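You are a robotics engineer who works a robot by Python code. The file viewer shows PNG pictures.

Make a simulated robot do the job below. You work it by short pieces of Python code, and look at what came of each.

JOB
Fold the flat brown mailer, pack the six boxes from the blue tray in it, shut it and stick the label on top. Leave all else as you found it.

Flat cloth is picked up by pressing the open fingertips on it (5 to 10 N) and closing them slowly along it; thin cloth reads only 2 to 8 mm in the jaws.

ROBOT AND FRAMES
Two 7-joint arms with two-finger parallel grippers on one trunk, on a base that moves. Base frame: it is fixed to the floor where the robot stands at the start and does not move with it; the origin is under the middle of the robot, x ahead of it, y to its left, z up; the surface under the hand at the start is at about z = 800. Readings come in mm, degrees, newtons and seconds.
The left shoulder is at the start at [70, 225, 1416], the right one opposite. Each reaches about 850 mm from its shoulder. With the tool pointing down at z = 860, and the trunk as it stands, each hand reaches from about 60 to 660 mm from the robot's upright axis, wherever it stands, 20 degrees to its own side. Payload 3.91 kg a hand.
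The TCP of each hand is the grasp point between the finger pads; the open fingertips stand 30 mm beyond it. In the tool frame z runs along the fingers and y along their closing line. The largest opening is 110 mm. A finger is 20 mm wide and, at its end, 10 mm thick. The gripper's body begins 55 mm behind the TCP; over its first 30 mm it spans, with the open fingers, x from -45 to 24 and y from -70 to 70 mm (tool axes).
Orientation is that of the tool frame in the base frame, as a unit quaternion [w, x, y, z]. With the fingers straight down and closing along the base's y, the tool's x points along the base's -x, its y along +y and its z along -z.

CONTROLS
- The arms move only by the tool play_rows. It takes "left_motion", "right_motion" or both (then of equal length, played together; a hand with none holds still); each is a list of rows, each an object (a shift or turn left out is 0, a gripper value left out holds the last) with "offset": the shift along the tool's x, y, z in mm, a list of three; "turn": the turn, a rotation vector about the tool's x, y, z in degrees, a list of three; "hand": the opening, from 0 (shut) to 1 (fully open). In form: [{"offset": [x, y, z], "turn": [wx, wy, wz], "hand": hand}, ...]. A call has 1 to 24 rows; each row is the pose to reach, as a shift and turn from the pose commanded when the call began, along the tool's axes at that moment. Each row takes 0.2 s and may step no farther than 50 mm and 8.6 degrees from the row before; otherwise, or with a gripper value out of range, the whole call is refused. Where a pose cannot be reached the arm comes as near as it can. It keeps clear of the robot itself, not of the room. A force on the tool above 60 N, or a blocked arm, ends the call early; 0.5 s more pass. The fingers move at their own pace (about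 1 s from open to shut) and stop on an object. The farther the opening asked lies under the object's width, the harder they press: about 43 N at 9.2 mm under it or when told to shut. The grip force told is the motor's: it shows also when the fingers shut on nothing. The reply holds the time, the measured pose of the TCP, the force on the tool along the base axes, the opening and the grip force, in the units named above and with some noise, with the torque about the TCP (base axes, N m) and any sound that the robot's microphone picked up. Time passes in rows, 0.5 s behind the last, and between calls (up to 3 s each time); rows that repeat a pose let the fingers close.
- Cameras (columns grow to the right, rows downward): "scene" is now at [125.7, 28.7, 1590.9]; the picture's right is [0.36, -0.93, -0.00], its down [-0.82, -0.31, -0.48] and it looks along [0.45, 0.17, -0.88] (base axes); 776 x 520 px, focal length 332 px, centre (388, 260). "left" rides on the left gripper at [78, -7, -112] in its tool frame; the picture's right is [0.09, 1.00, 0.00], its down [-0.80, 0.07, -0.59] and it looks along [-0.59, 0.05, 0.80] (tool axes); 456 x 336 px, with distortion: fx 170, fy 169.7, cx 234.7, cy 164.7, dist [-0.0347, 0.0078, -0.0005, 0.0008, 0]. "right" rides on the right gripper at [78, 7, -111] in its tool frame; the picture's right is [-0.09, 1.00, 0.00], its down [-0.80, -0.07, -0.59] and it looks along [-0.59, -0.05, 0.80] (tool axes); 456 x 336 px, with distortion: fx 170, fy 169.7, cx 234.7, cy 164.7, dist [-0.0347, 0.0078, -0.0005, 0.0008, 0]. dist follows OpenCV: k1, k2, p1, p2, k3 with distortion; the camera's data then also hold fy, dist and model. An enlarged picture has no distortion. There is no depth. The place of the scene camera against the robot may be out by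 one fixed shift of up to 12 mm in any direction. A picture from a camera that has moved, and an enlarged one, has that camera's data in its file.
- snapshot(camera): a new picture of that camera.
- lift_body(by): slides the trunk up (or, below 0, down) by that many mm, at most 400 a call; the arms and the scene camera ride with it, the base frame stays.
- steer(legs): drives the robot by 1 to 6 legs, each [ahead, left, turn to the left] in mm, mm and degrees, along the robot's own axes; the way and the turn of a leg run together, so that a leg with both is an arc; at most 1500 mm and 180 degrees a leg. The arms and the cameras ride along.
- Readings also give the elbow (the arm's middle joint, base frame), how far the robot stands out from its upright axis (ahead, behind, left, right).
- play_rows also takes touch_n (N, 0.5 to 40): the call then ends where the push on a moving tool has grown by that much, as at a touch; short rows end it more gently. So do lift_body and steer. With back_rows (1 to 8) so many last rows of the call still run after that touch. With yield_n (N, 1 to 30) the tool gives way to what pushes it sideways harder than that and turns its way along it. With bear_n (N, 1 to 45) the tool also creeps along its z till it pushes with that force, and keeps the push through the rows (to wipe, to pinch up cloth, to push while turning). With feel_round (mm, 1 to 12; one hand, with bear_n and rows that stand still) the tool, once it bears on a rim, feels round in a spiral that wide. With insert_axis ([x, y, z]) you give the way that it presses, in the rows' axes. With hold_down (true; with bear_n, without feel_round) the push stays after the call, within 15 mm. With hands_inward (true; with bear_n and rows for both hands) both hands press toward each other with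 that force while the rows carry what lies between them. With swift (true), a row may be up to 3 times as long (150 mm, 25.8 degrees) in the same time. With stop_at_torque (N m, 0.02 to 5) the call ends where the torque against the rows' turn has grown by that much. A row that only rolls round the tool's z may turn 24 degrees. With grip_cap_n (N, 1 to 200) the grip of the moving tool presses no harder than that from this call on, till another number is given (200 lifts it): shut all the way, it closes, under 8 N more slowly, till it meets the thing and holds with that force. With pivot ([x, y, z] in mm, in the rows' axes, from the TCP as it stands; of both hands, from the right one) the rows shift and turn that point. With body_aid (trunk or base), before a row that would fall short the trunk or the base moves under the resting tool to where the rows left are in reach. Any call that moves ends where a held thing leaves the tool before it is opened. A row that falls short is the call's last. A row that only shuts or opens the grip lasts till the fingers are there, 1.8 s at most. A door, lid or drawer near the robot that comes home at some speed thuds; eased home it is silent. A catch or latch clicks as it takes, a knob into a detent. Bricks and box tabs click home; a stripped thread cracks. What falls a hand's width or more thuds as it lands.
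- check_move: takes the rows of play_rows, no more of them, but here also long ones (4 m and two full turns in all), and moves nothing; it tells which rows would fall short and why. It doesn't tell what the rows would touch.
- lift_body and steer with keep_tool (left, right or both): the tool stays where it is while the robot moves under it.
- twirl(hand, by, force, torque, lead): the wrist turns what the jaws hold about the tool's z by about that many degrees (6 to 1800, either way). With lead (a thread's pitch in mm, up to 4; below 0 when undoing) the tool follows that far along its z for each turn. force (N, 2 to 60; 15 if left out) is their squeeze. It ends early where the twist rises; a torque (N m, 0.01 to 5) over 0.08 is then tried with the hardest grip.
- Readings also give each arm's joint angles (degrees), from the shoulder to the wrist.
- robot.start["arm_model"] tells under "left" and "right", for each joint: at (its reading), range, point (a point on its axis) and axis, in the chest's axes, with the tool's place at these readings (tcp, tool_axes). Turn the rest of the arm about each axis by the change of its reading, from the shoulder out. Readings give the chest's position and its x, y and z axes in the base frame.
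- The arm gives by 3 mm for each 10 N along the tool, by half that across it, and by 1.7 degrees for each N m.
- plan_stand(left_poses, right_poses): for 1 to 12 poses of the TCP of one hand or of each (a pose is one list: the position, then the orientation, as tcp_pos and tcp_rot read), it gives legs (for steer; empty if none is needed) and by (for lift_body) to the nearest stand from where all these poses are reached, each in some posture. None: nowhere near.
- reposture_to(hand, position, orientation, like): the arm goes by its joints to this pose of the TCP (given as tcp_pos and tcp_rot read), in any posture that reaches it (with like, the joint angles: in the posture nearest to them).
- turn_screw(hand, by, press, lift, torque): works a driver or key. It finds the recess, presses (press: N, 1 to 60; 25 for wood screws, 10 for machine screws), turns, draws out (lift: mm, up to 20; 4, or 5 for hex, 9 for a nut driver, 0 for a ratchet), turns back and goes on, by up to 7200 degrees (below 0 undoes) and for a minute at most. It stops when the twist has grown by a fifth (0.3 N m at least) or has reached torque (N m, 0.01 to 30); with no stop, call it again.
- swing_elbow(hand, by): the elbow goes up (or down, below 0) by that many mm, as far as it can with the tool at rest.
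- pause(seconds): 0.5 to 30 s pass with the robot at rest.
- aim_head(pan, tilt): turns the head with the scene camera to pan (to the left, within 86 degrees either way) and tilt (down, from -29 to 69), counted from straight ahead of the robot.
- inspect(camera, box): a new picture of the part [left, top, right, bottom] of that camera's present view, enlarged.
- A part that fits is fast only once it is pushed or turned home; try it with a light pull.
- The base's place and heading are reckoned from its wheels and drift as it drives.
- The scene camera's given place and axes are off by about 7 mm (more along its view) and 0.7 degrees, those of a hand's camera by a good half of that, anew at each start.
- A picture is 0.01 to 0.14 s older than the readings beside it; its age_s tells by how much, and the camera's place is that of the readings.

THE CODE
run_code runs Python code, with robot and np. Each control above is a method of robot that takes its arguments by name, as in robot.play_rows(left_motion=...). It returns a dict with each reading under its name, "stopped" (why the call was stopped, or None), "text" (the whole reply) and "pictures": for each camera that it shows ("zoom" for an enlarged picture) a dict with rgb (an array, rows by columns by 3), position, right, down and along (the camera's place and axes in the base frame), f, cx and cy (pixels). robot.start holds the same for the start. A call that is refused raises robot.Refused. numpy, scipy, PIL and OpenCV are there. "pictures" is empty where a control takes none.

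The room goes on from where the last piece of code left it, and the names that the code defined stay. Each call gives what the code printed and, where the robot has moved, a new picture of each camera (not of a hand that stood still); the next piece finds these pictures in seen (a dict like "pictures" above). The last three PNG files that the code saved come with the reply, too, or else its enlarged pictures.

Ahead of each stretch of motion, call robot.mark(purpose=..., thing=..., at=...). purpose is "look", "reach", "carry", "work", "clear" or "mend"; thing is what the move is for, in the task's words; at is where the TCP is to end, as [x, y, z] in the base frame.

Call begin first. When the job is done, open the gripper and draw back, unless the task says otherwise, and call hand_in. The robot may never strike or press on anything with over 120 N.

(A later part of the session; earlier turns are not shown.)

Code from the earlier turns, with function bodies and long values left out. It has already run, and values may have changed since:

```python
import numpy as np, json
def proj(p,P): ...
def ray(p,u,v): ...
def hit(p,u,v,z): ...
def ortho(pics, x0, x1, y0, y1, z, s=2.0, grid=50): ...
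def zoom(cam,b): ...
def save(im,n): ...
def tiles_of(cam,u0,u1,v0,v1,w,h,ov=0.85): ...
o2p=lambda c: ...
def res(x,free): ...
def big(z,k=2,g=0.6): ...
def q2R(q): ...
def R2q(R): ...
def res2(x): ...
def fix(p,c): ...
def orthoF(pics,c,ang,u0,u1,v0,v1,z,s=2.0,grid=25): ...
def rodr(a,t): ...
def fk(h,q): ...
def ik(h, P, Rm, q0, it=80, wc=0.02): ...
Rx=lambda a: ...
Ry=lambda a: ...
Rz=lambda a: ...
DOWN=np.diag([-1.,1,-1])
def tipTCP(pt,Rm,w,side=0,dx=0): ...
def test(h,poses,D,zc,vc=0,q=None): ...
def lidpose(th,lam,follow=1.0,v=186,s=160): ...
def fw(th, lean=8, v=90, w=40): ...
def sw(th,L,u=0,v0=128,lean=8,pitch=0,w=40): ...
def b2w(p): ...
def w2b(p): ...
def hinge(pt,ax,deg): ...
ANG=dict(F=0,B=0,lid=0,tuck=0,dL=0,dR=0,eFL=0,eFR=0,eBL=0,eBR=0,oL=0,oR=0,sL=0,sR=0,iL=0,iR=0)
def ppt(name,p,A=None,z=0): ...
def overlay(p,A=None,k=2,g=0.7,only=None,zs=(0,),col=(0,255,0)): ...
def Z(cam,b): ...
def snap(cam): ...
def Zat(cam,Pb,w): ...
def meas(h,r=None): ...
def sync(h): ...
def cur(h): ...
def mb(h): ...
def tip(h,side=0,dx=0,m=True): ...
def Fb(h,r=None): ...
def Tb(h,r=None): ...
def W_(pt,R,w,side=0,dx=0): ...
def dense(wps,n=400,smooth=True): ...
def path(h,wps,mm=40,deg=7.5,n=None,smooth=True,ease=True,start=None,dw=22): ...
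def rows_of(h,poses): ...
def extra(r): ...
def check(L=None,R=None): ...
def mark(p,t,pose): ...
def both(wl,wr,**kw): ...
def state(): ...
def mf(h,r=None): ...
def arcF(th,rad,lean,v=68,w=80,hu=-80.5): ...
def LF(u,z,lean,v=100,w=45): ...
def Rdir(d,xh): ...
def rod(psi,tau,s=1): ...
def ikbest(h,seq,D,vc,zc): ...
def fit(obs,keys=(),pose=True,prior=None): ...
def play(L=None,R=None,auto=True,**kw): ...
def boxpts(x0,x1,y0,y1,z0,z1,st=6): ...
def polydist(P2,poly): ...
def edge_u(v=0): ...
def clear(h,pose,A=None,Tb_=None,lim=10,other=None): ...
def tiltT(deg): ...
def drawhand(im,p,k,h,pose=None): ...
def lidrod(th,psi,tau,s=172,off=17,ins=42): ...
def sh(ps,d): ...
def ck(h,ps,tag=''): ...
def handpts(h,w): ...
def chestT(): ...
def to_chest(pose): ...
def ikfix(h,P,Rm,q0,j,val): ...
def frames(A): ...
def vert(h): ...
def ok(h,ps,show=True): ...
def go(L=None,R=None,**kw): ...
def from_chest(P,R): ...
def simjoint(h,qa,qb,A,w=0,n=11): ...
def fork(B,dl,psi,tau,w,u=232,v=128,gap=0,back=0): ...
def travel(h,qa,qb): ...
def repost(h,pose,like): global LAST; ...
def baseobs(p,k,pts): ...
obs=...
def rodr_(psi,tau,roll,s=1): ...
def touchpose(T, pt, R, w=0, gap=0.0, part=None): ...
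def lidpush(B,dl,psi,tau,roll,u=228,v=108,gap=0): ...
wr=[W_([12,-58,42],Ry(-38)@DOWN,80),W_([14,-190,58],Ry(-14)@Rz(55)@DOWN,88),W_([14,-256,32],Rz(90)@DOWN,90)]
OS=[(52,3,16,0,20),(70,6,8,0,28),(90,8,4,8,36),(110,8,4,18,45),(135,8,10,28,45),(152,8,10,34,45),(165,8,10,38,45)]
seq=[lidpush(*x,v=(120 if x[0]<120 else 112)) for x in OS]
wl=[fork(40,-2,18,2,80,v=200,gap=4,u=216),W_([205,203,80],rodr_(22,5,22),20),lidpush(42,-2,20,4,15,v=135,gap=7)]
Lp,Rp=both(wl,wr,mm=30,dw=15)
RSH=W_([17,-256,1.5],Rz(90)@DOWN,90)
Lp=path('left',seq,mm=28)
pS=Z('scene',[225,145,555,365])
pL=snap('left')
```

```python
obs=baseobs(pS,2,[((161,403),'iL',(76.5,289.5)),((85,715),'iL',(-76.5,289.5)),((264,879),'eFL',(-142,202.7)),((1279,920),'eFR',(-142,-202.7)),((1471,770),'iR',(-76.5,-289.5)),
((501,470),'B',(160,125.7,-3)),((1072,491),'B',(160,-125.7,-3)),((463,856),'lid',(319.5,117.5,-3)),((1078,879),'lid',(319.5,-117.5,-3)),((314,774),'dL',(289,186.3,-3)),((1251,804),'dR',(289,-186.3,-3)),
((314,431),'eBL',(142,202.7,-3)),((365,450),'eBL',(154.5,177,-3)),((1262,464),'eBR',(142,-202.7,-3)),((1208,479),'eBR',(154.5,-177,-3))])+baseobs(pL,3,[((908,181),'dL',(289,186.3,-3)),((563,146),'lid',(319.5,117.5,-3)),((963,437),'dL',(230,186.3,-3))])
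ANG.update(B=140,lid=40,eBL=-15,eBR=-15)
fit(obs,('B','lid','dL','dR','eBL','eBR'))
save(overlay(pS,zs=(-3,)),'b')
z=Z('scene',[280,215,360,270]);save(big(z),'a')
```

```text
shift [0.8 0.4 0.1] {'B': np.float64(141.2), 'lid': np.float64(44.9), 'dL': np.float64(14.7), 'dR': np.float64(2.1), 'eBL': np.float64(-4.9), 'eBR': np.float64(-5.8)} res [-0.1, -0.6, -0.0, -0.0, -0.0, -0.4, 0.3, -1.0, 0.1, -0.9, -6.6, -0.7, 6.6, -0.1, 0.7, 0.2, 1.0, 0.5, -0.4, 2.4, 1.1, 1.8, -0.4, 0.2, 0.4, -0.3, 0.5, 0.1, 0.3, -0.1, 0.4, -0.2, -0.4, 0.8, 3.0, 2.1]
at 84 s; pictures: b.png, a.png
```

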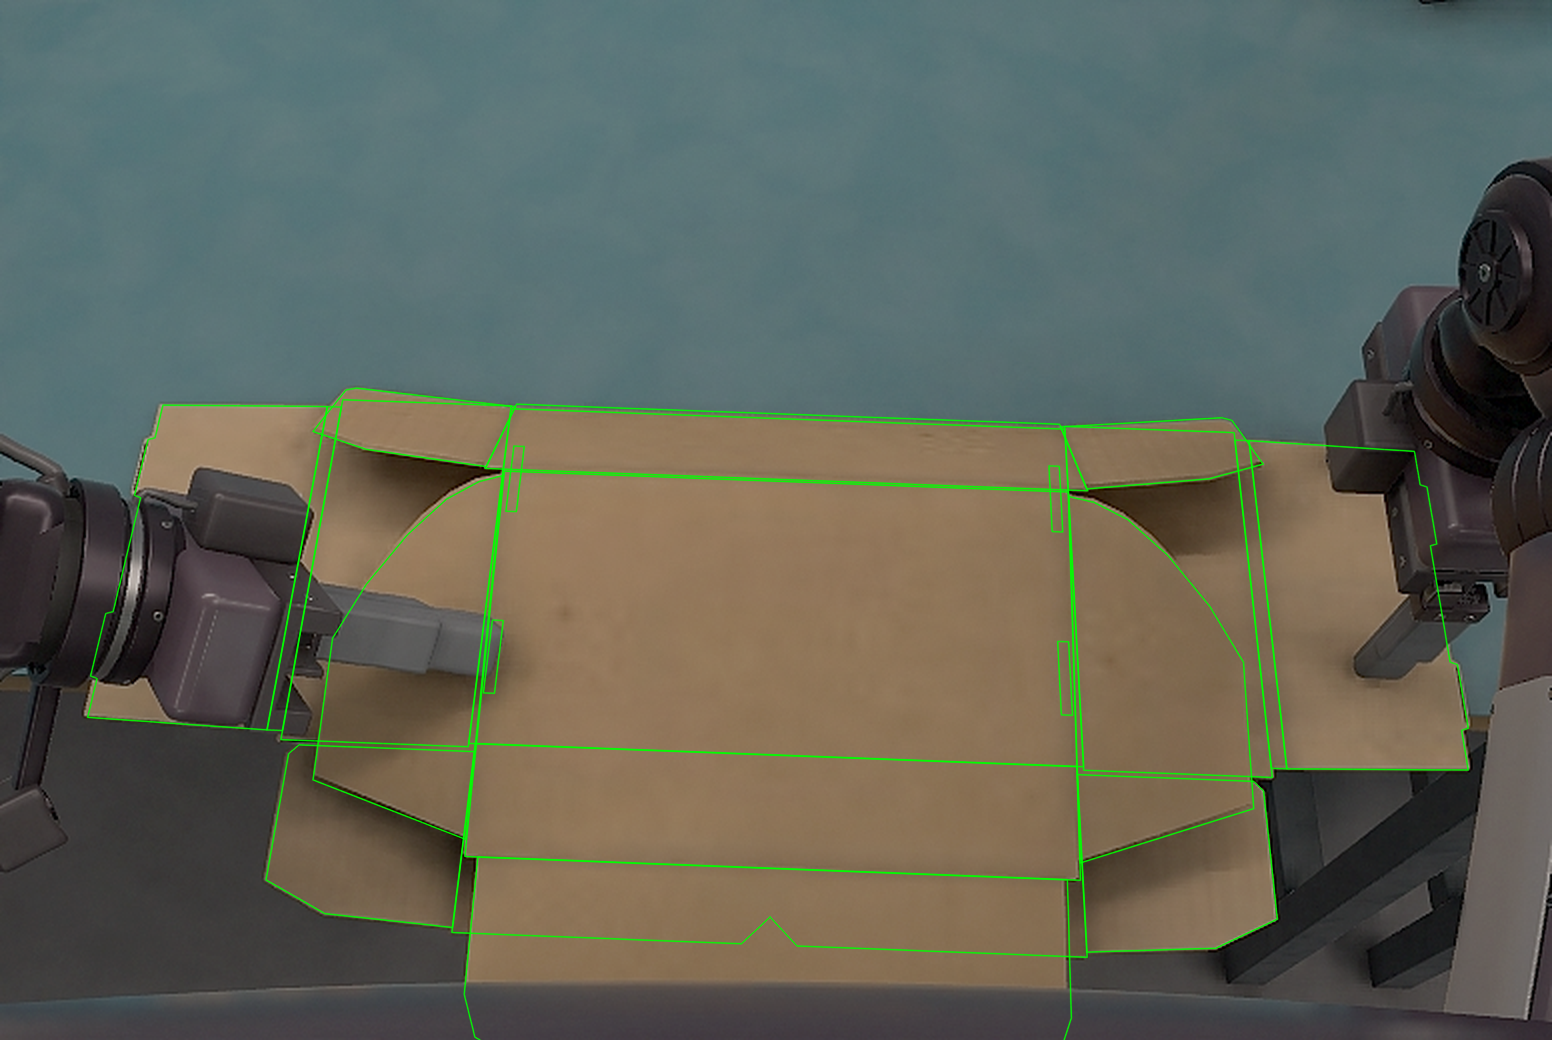

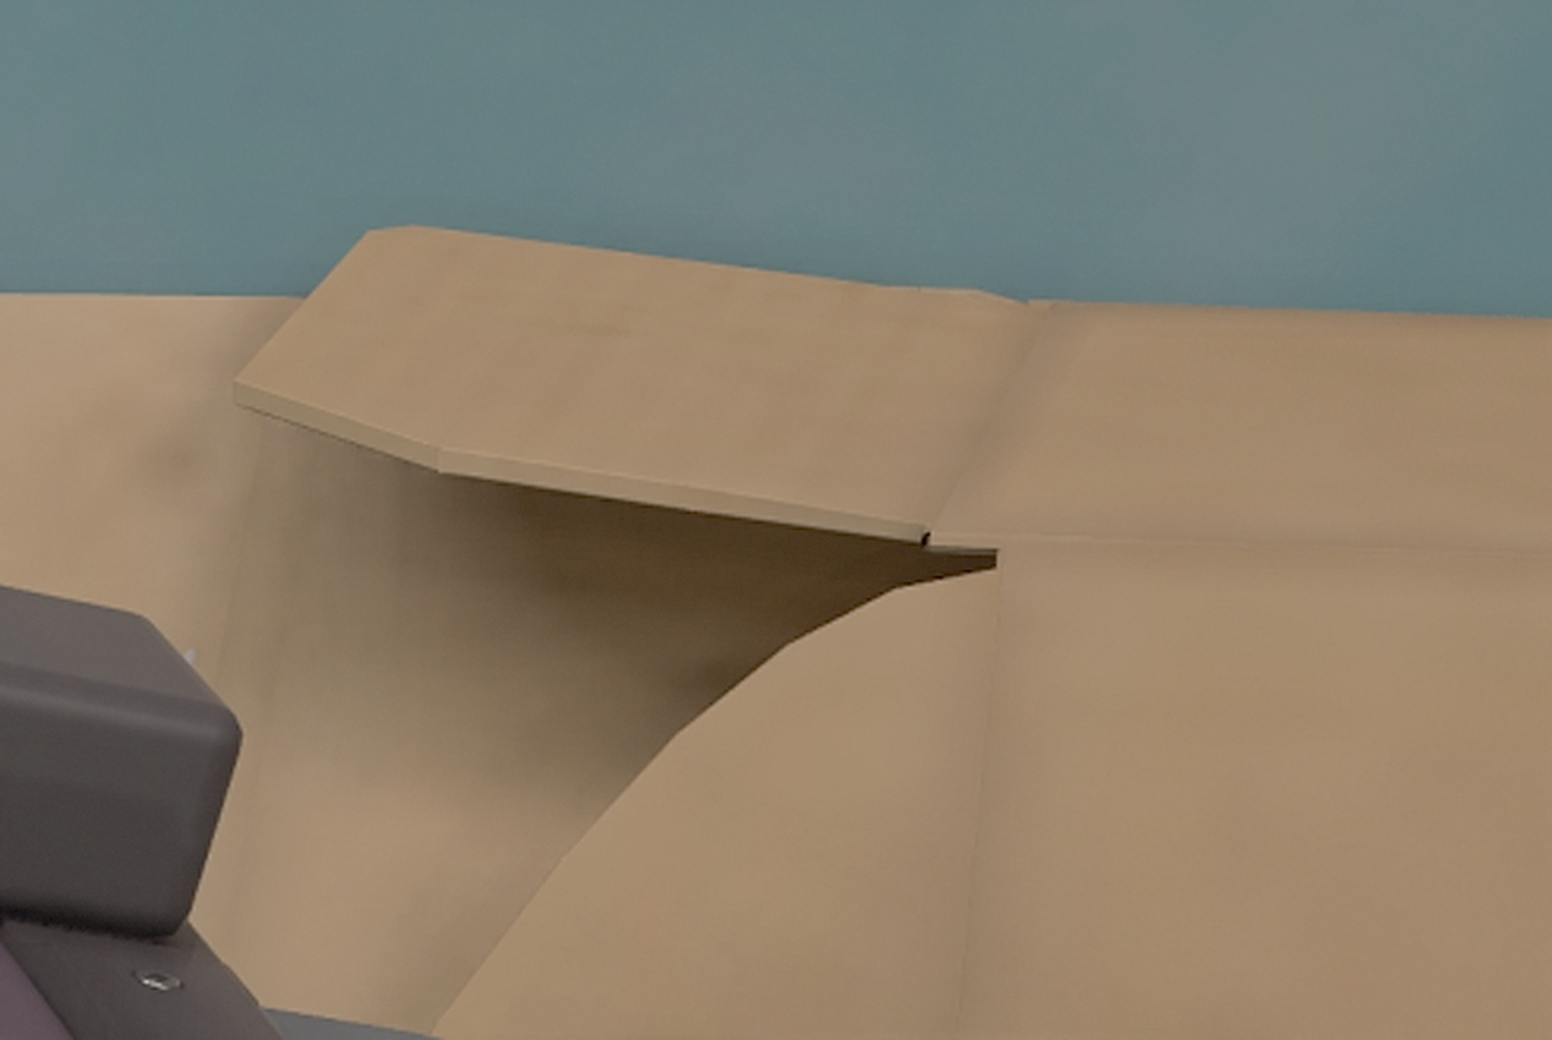

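```python
ANG.update(eBL=0,eBR=0)
RS_=[(141,30,10,33,45),(125,20,8,26,45),(105,18,4,18,45),(85,17,4,10,42),(66,15,8,4,36)]
seq=[lidpush(*x,v=(112 if i<2 else 122),u=238) for i,x in enumerate(RS_)]
for x,p in zip(RS_,seq):print(x,(p[0]+p[1][:,2]*30).round(),clear('left',p,dict(ANG,B=x[0],lid=x[1])))
mark('clear','mailer back wall',seq[-1])
go(path('left',seq,mm=28))
ANG.update(B=75,lid=20)
pS=Z('scene',[225,75,555,365]);pL=snap('left');save(overlay(pS),'b');save(overlay(pL,k=3),'a')
```

```text
(141, 30, 10, 33, 45) [-54. 112.  73.] f+/lid:2 f+/dL:0 f-/lid:5 f-/dL:6
(125, 20, 8, 26, 45) [-20. 112. 118.] f+/lid:0 f+/dL:0 f-/lid:1 f-/dL:3
(105, 18, 4, 18, 45) [ 30. 122. 147.] f+/lid:7 f+/dL:4 f-/lid:4 f-/dL:1
(85, 17, 4, 10, 42) [ 87. 122. 156.] f+/lid:7 f+/dL:6 f-/lid:3 f-/dL:1
(66, 15, 8, 4, 36) [141. 122. 145.] f+/lid:8 f+/dL:8 f-/lid:2 f-/dL:-1
  >> left joints allow a turn about the tool's z of: [340.0, -120.0]
left tcp [138.  152.5 146.2] tip [142.  122.9 144.2] dev [ 1.2  0.9 -0.7] [-0.1  0.2 -0.3] w 0.0 g 33.2 F [-0.  -1.3 -0.4] T [-0.02  0.02  0.01] q [40, 39, -40, 62, -67, 48, 65]
right tcp [  16.7 -258.7   30.3] tip [  16.8 -258.9    0.3] dev [ 0.2  0.1 -0.1] [-0.   0.   0.2] w 90.0 g 0.2 F [-3.6 -1.5 29.6] T [0.04 0.43 0.07] q [-2, -7, 15, 109, -24, -106, -81]
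  chest [-406.2   -4.5  442.5] t 86.9
at 87 s; pictures: scene, left, b.png, a.png
```

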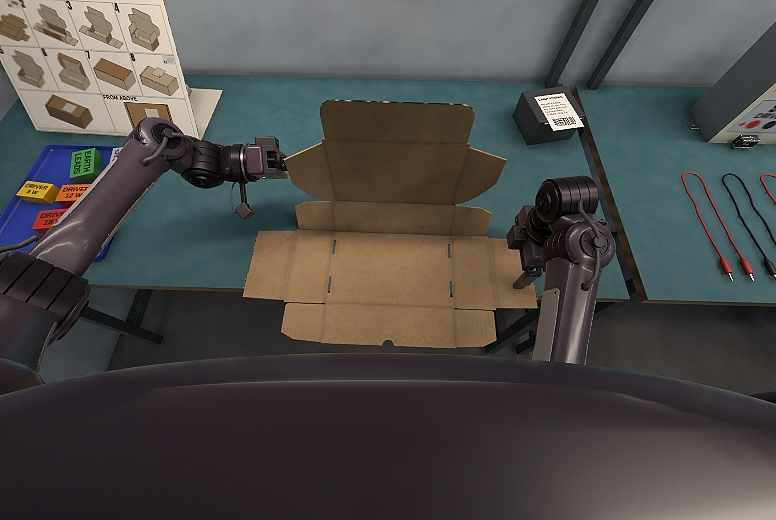

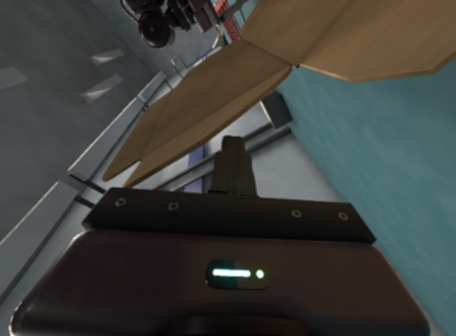

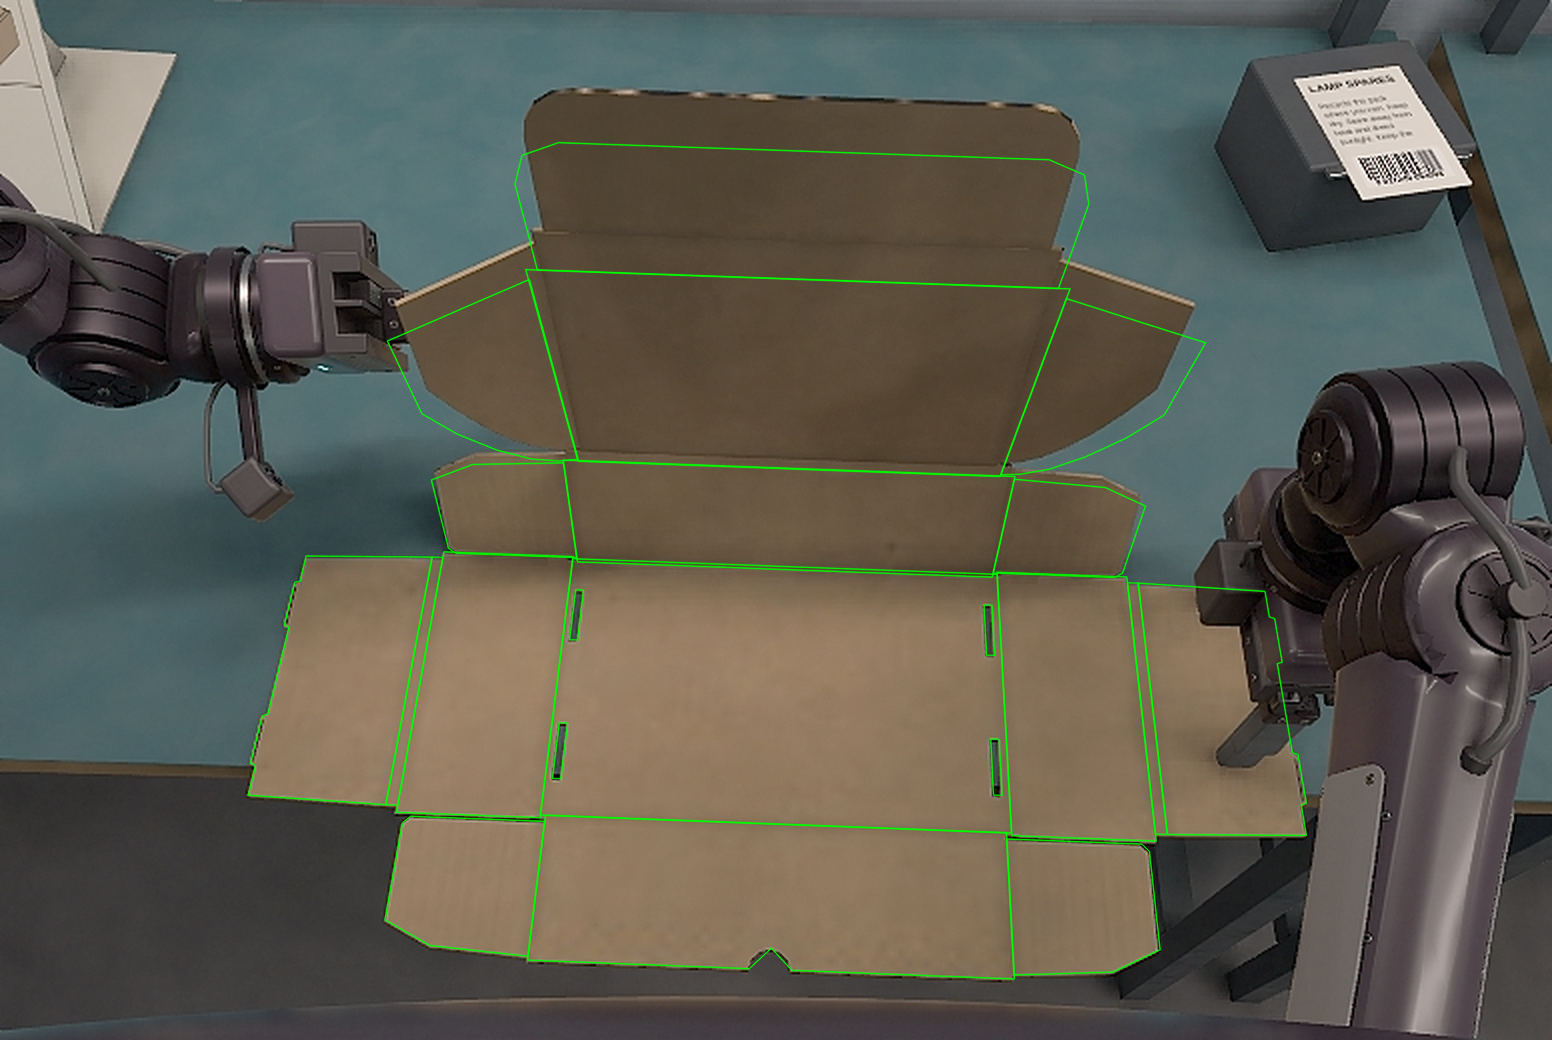

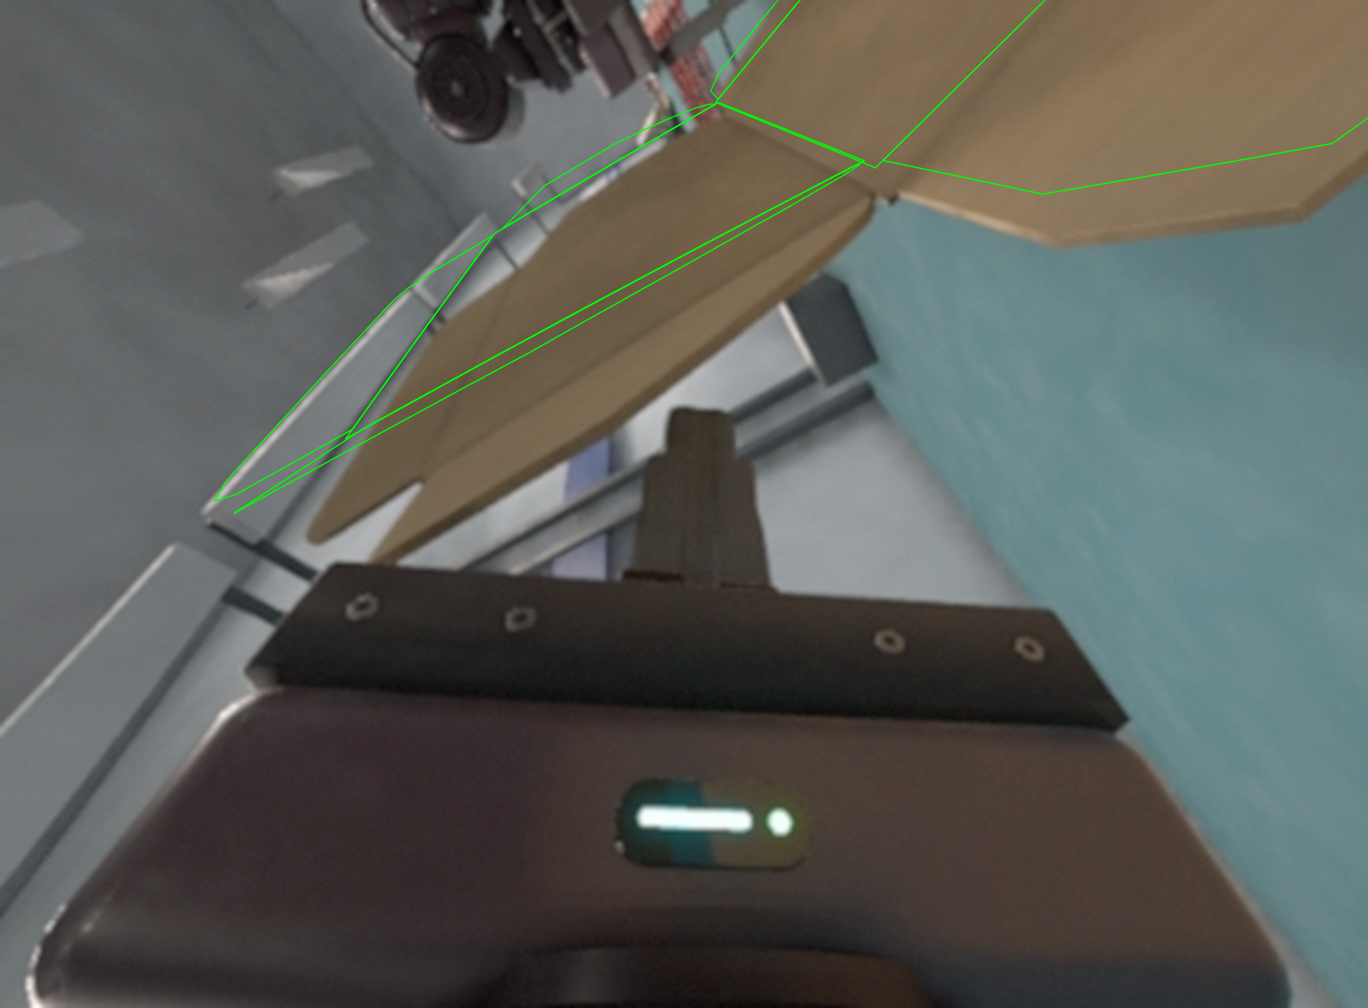

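```python
obs=baseobs(pS,2,[((305,556),'iL',(76.5,289.5)),((248,795),'iL',(-76.5,289.5)),((385,920),'eFL',(-142,202.7)),((1159,949),'eFR',(-142,-202.7)),((1306,835),'iR',(-76.5,-289.5)),
((533,233),'lid',(319.5,117.5)),((1064,250),'lid',(319.5,-117.5)),((398,305),'dL',(289,186.3)),((1193,307),'dR',(289,-186.3)),((434,474),'eBL',(142,202.7)),((473,457),'eBL',(154.5,177)),((1140,499),'eBR',(142,-202.7)),((1102,479),'eBR',(154.5,-177))])+baseobs(pL,3,[((886,198),'B',(160,125.7)),((1054,235),'eBL',(154.5,177)),((1298,205),'eBL',(142,202.7)),((418,478),'lid',(319.5,117.5))])
fit(obs,('B','lid','dL','dR','eBL','eBR'))
```

```text
shift [ 0.4  0.1 -0. ] {'B': np.float64(69.1), 'lid': np.float64(20.4), 'dL': np.float64(14.0), 'dR': np.float64(-0.3), 'eBL': np.float64(0.9), 'eBR': np.float64(-0.3)} res [0.8, -0.4, 0.2, -0.4, -0.1, -0.6, 0.4, 0.1, 0.0, 0.0, 0.0, -0.1, 0.5, 0.7, -1.3, 0.2, 2.4, -0.3, -0.3, -0.2, 1.3, -0.4, 1.8, -0.4, 0.5, -0.4, 2.1, -0.2, 0.8, -0.5, 3.5, -1.5, -0.9, 2.5]
at 87 s; pictures: none, as the robot has not moved
```

```python
ANG.update(eBL=0,eBR=0)
def earpush(name,wall,W,ph,R,h=24,r=63,gap=0):
    s=1 if name[-1]=='L' else -1;a=1 if wall=='B' else -1
    T=frames(dict(ANG,**{wall:W,name:ph}))[name]
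    return touchpose(T,(a*(81.5+h),s*(125.7+r)),R,0,gap)
ES=[(69,-2,-2,30,8),(76,20,-2,30,0),(78,45,0,30,0),(75,70,3,30,0),(70,95,8,30,0),(66,120,14,30,0),(63,145,18,30,0),(61,165,20,30,0),(59,178,20,30,0)]
seq=[earpush('eBL','B',W,ph,rodr_(ps,ta,10),gap=g) for W,ph,ps,ta,g in ES]
for x,p in zip(ES,seq):print(x,(p[0]+p[1][:,2]*30).round(),clear('left',p,dict(ANG,B=x[0],eBL=x[1])))
wl=[W_([140,160,95],rodr_(4,16,24),0),W_([122,186,42],rodr_(-2,28,12),0),seq[0]]
La=path('left',wl,mm=25);print([clear('left',p,lim=8) for p in La])
Lf=path('left',seq[1:],mm=20,start=seq[0])
print(len(La),len(Lf),ok('left',La+Lf))
```

```text
(69, -2, -2, 30, 8) [113. 188.  12.] f+/eBL:10 f+/table:5 f-/eBL:2 body/table:6
(76, 20, -2, 30, 0) [ 80. 190.  24.] f+/eBL:5 f-/eBL:0
(78, 45, 0, 30, 0) [ 52. 180.  29.] f+/eBL:6 f-/eBL:0
(75, 70, 3, 30, 0) [ 34. 157.  36.] f+/eBL:6 f-/eBL:0
(70, 95, 8, 30, 0) [ 30. 127.  43.] f+/eBL:5 f-/eBL:0
(66, 120, 14, 30, 0) [ 38. 100.  44.] f+/eBL:3 f-/eBL:0
(63, 145, 18, 30, 0) [55. 78. 39.] f+/eBL:0 f-/eBL:0
(61, 165, 20, 30, 0) [70. 68. 32.] f+/eBL:-0 f-/eBL:3
(59, 178, 20, 30, 0) [81. 63. 27.] f+/B:2 f+/eBL:-0 f-/B:6 f-/eBL:4
['', '', '', '', 'f-/eBL:6', 'f-/eBL:4', 'f+/table:5 f-/eBL:5 body/table:6']
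7 12 True
at 87 s; pictures: scene
```

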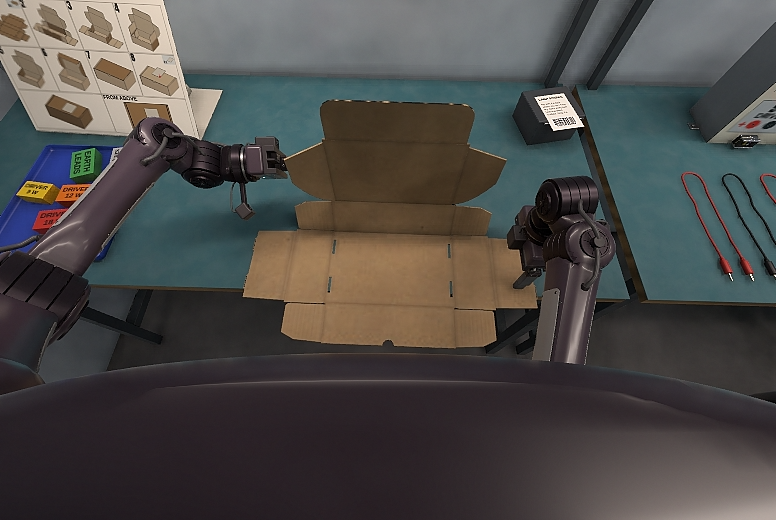

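```python
p0=W_([120,184,22],rodr_(-2,30,10),0)
La=path('left',[W_([144,158,95],rodr_(4,16,24),0),W_([132,180,45],rodr_(-2,28,12),0),p0],mm=25)
Lf=path('left',seq[1:],mm=20,start=p0)
mark('reach','mailer left back ear',p0);go(La,quiet=True)
mark('work','mailer left back ear',seq[-1]);go(Lf+[Lf[-1]]*2);print(mf('left'))
ANG.update(B=60,eBL=175)
pS=Z('scene',[250,150,450,290]);pL=snap('left');save(overlay(pS),'b');save(overlay(pL,k=3),'a')
```

```text
>> left joints allow a turn about the tool's z of: [330.0, -100.0]
  >> left joints allow a turn about the tool's z of: [310.0, -80.0]
left tcp [69.3 87.4 42.2] tip [78.1 63.1 27. ] dev [-2.7 -0.2  0.3] [0.4 0.4 0.2] w 0.0 g 33.2 F [-0.8  1.2  1. ] T [ 0.01 -0.02  0.01] q [24, 47, -48, 94, -39, 9, 113]
right tcp [  16.5 -258.8   30.3] tip [  16.6 -259.     0.3] dev [ 0.2  0.1 -0.1] [-0.   0.   0.2] w 90.0 g 0.1 F [-3.3 -1.9 28.9] T [0.   0.36 0.08] q [-2, -7, 15, 109, -24, -106, -81]
  chest [-409.4   -4.9  442.1] t 91.9
[-0.84  1.3   1.08]
at 92 s; pictures: scene, left, b.png, a.png
```

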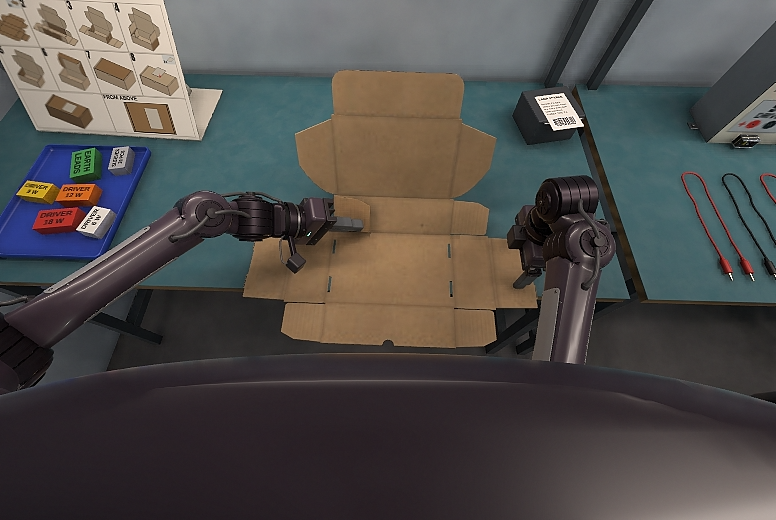

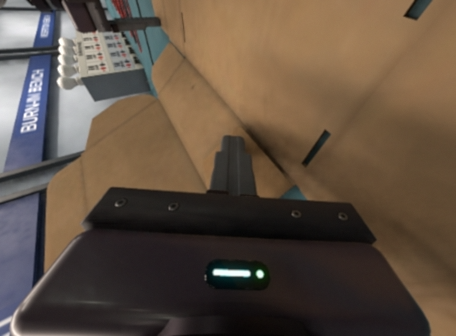

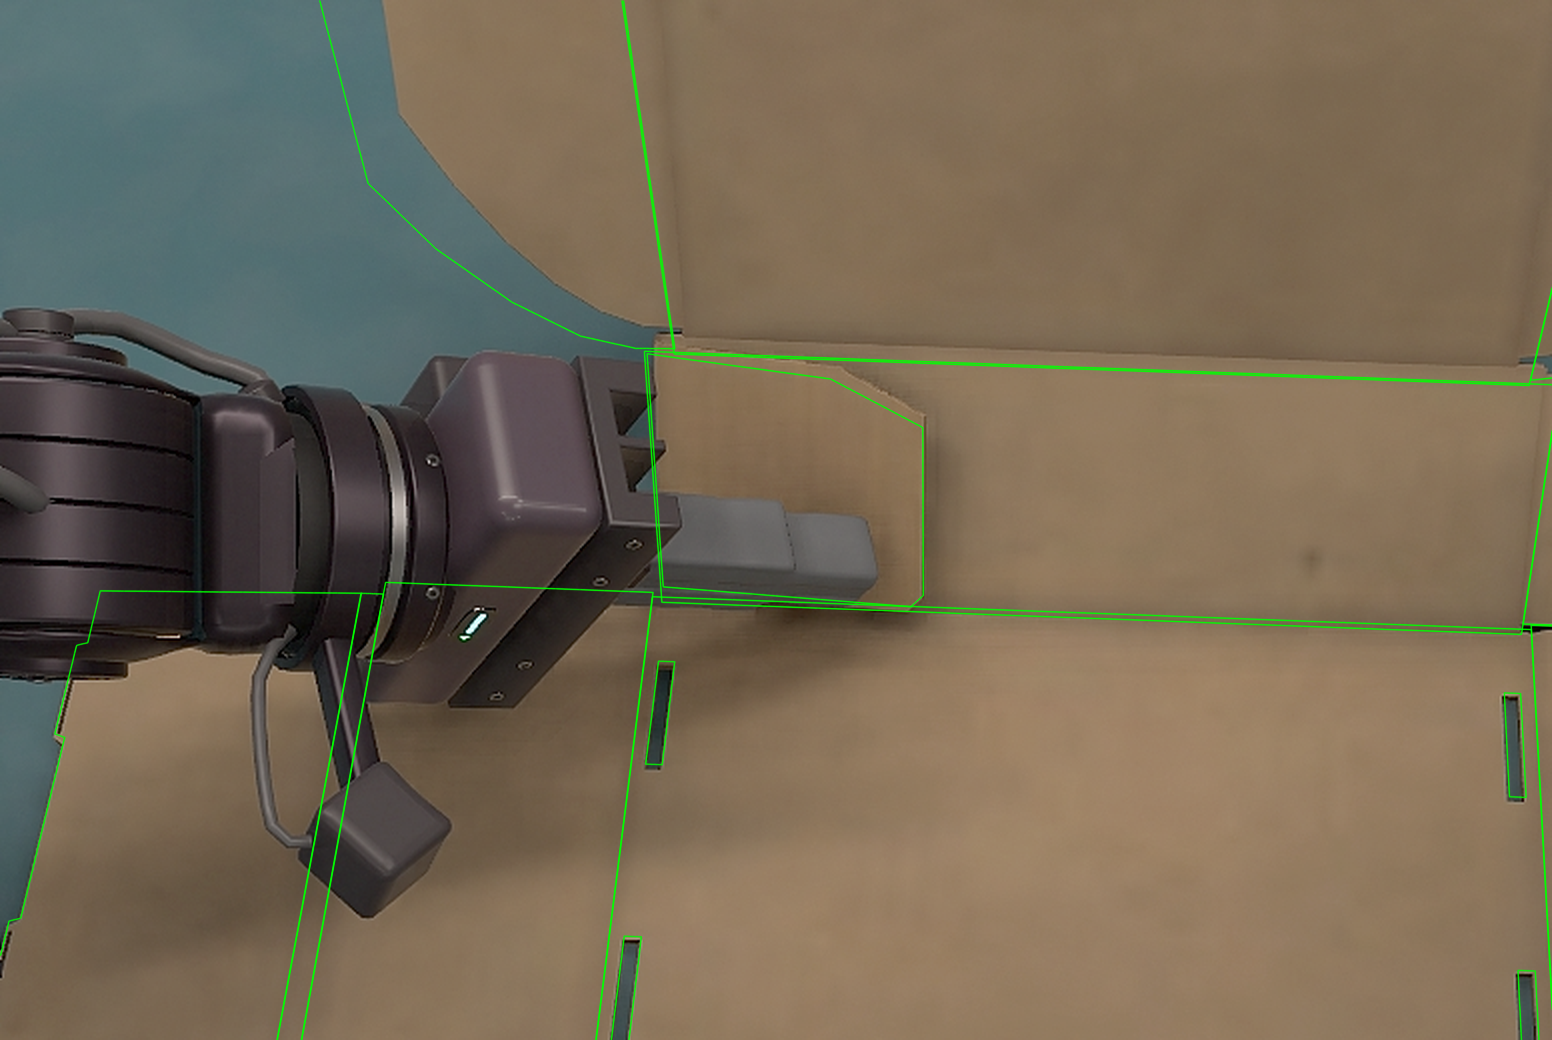

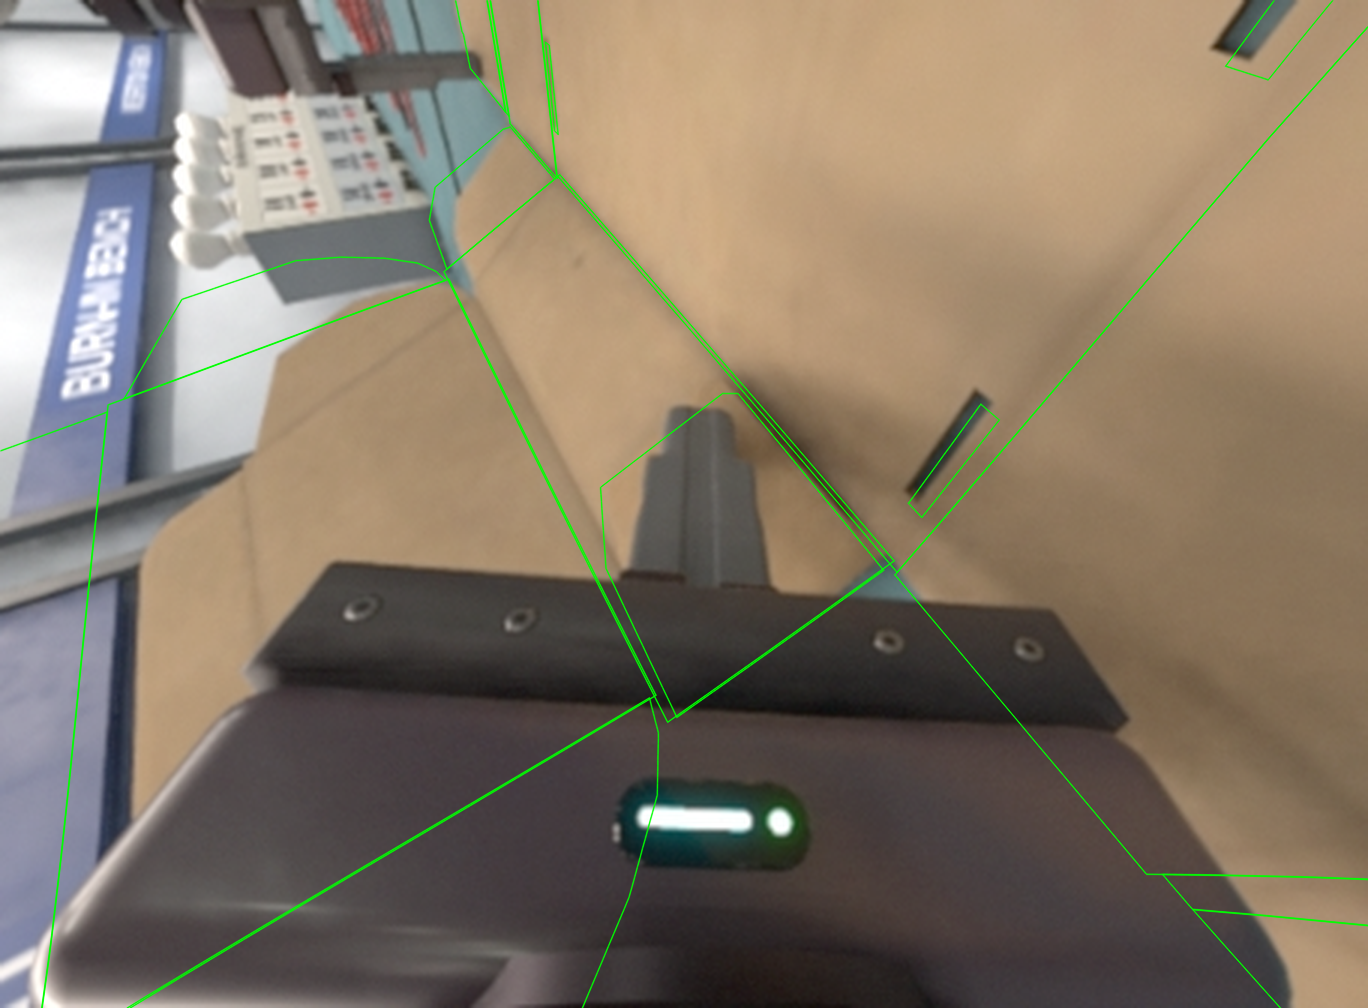

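```python
wl=[W_([52,82,40],rodr_(18,30,10),0),W_([26,128,48],rodr_(18,30,8),0),W_([0,180,58],rodr_(22,30,5),0)]
mark('clear','mailer left back ear',wl[-1]);go(path('left',wl,mm=25))
ANG.update(B=68,eBL=85)
pS=Z('scene',[250,150,450,290]);pL=snap('left');save(overlay(pS),'b');save(overlay(pL,k=3),'a')
```

```text
>> left joints allow a turn about the tool's z of: [300.0, -50.0]
left tcp [ -9.4 202.6  71.3] tip [  0.4 178.5  56.4] dev [ 0.3 -1.5 -1.7] [-0.1 -0.1  0. ] w 0.0 g 33.8 F [ 0.2  0.1 -0.2] T [ 0.   -0.01 -0.03] q [4, 75, -39, 110, -25, 23, 123]
right tcp [  16.5 -258.8   30.3] tip [  16.6 -259.     0.3] dev [ 0.2  0.1 -0.1] [-0.   0.   0.2] w 90.0 g 0.9 F [-3.9 -1.2 29.3] T [0.01 0.4  0.08] q [-2, -7, 15, 109, -23, -106, -81]
  chest [-409.8   -4.5  441.7] t 93.8
at 94 s; pictures: scene, left, b.png, a.png
```

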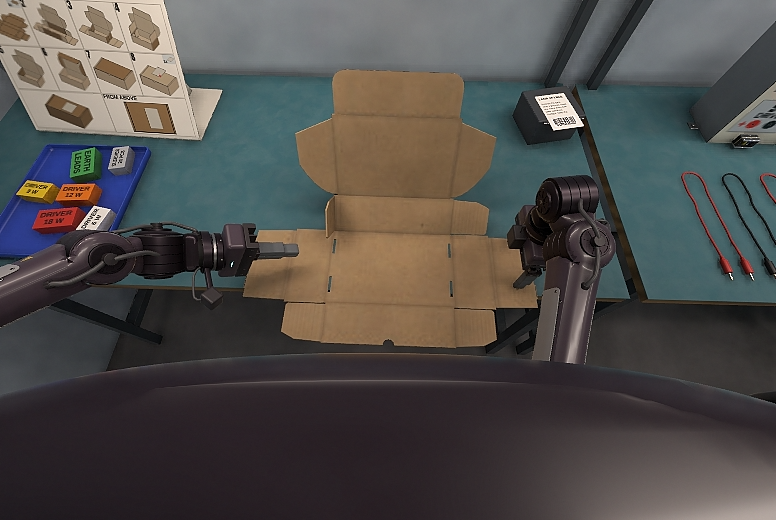

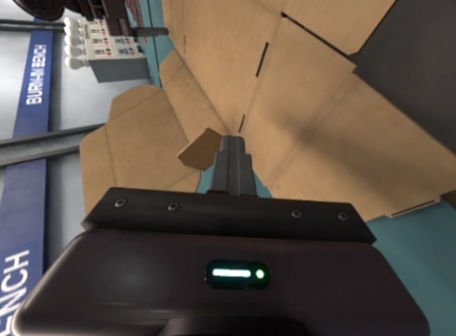

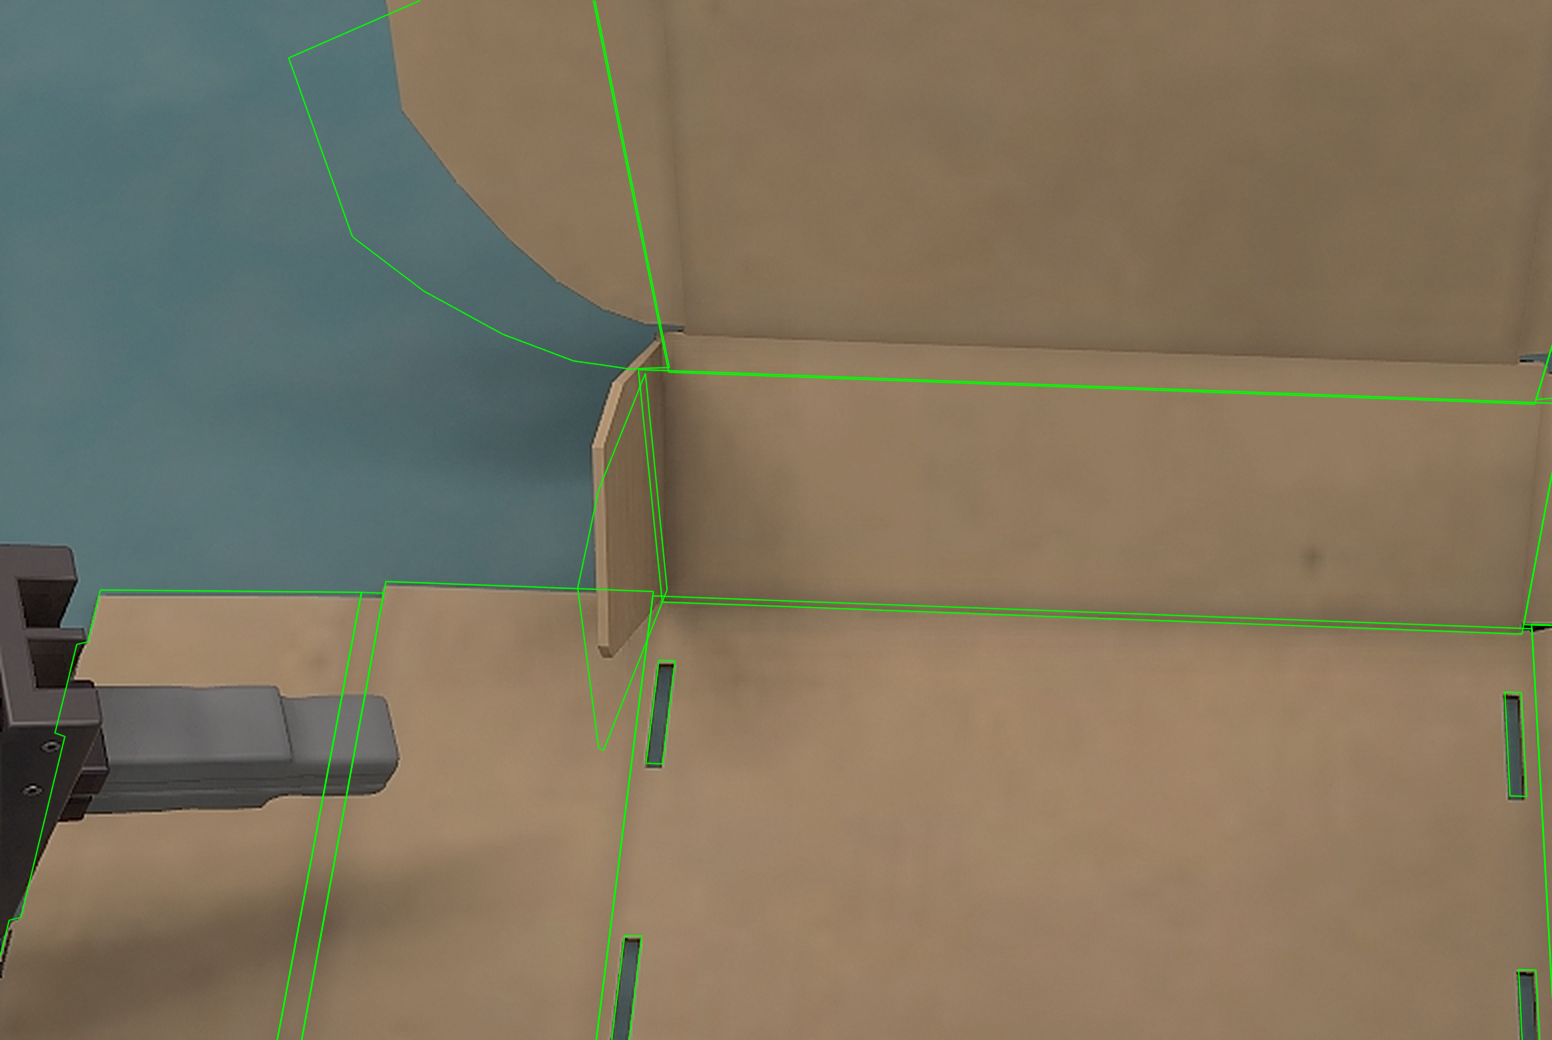

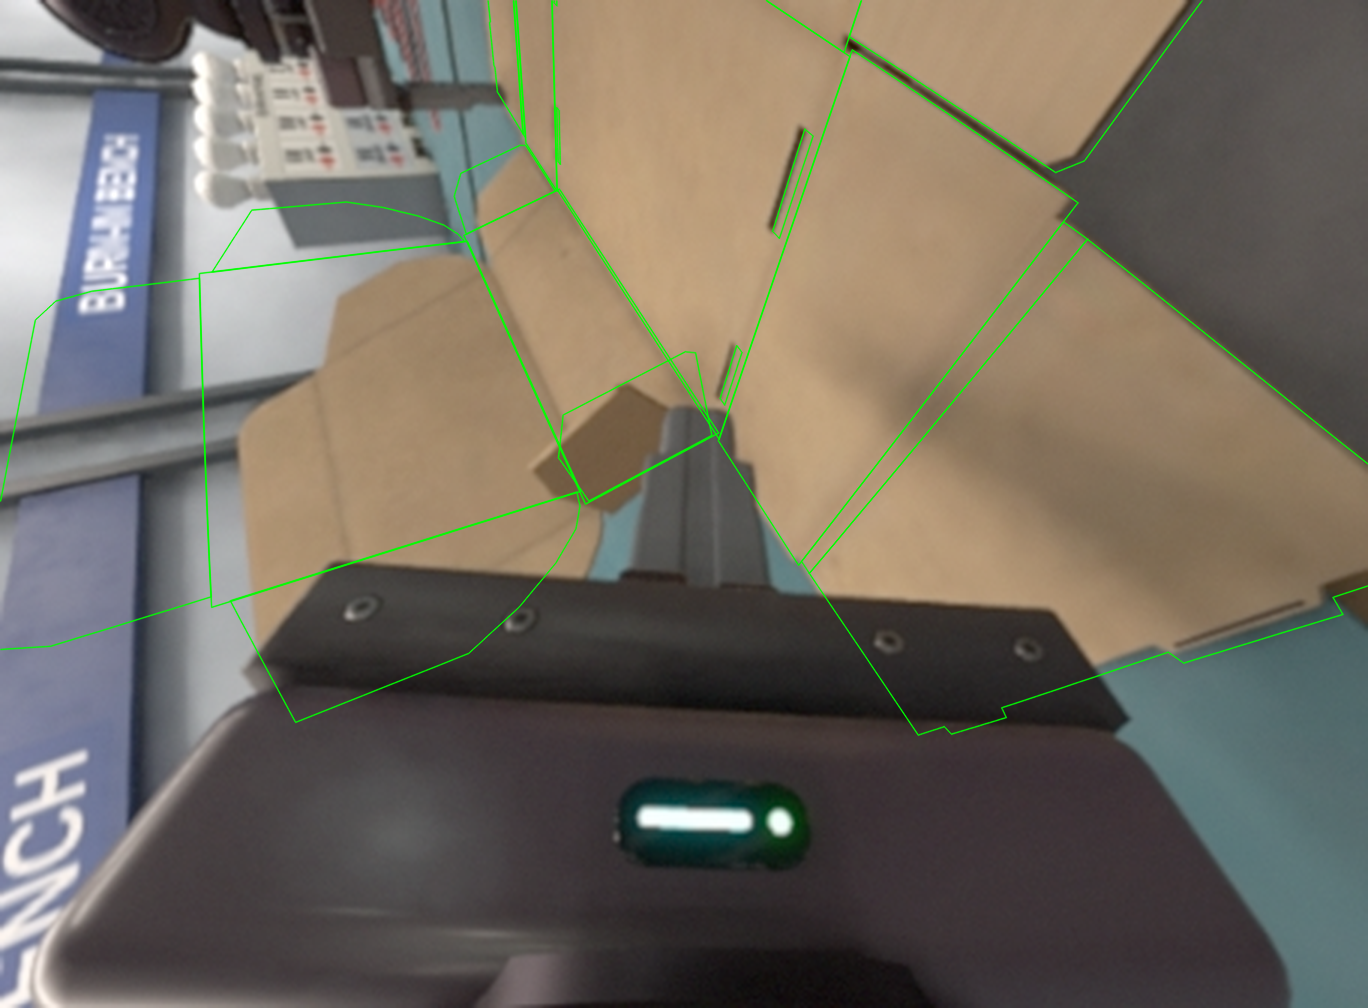

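```python
obs=baseobs(pS,2,[((100,597),'iL',(76.5,289.5)),((385,587),'oL',(83,207)),((683,333),'B',(160,117.5)),((1520,364),'B',(160,-117.5)),((604,446),'eBL',(142,202.7)),((623,383),'eBL',(154.5,177)),((402,110),'dL',(230,186.3))])+baseobs(pL,3,[((533,470),'eBL',(142,202.7,-3)),((628,383),'eBL',(89,202.7,-3)),((316,369),'lid',(319.5,-117.5))])
fit(obs,('B','lid','eBL'),pose=False)
def eartop(B,R,r=40,off=14,name='eBL',wall='B',ph=90,inn=16):
    s=1 if name[-1]=='L' else -1;a=1 if wall=='B' else -1
    c=ppt(name,[(a*(155.3+off),s*(125.7+r),-1.5)],dict(ANG,**{wall:B,name:ph}))[0]
    return W_(c+R[:,2]*inn,R,0)
Rr=rodr_(8,16,5)
wl=[W_([45,172,105],rodr_(14,22,5),0),eartop(44,Rr,off=19,inn=-25),eartop(44,Rr,off=19)]
ws=[eartop(b,Rr) for b in(52,63,74,85)]
wo=[eartop(80,Rr,off=30,inn=-10),W_([10,190,95],rodr_(20,24,5),0)]
La=path('left',wl,mm=28);Lb=path('left',ws,mm=18,start=La[-1]);Lc=path('left',wo,mm=28,start=Lb[-1])
print([clear('left',p,lim=8) for p in La]);print([clear('left',p,dict(ANG,B=b),lim=8) for p,b in zip(ws,(52,63,74,85))]);print([clear('left',p,dict(ANG,B=69),lim=8) for p in Lc])
print(len(La+Lb+Lc),ok('left',La+Lb+Lc))
```

```text
shift [0. 0. 0.] {'B': np.float64(47.0), 'lid': np.float64(17.6), 'eBL': np.float64(89.4)} res [0.1, -2.1, 0.3, -1.6, 0.5, -0.3, 0.3, -0.4, 1.3, 1.6, 1.1, 0.3, -0.4, -0.3, 1.2, -0.0, -0.7, 2.9, -1.2, 1.6]
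['', '', '', '', '', '', 'f+/dL:7 f+/eBL:7', 'f+/eBL:4 body/dL:7']
['f+/eBL:-1 f-/eBL:8 body/dL:8', 'f+/eBL:-0 body/dL:6', 'f+/eBL:-0 body/dL:2', 'f+/eBL:-0 body/dL:-0']
['f+/eBL:1', '', '', '', '', '']
20 True
at 94 s; pictures: scene
```

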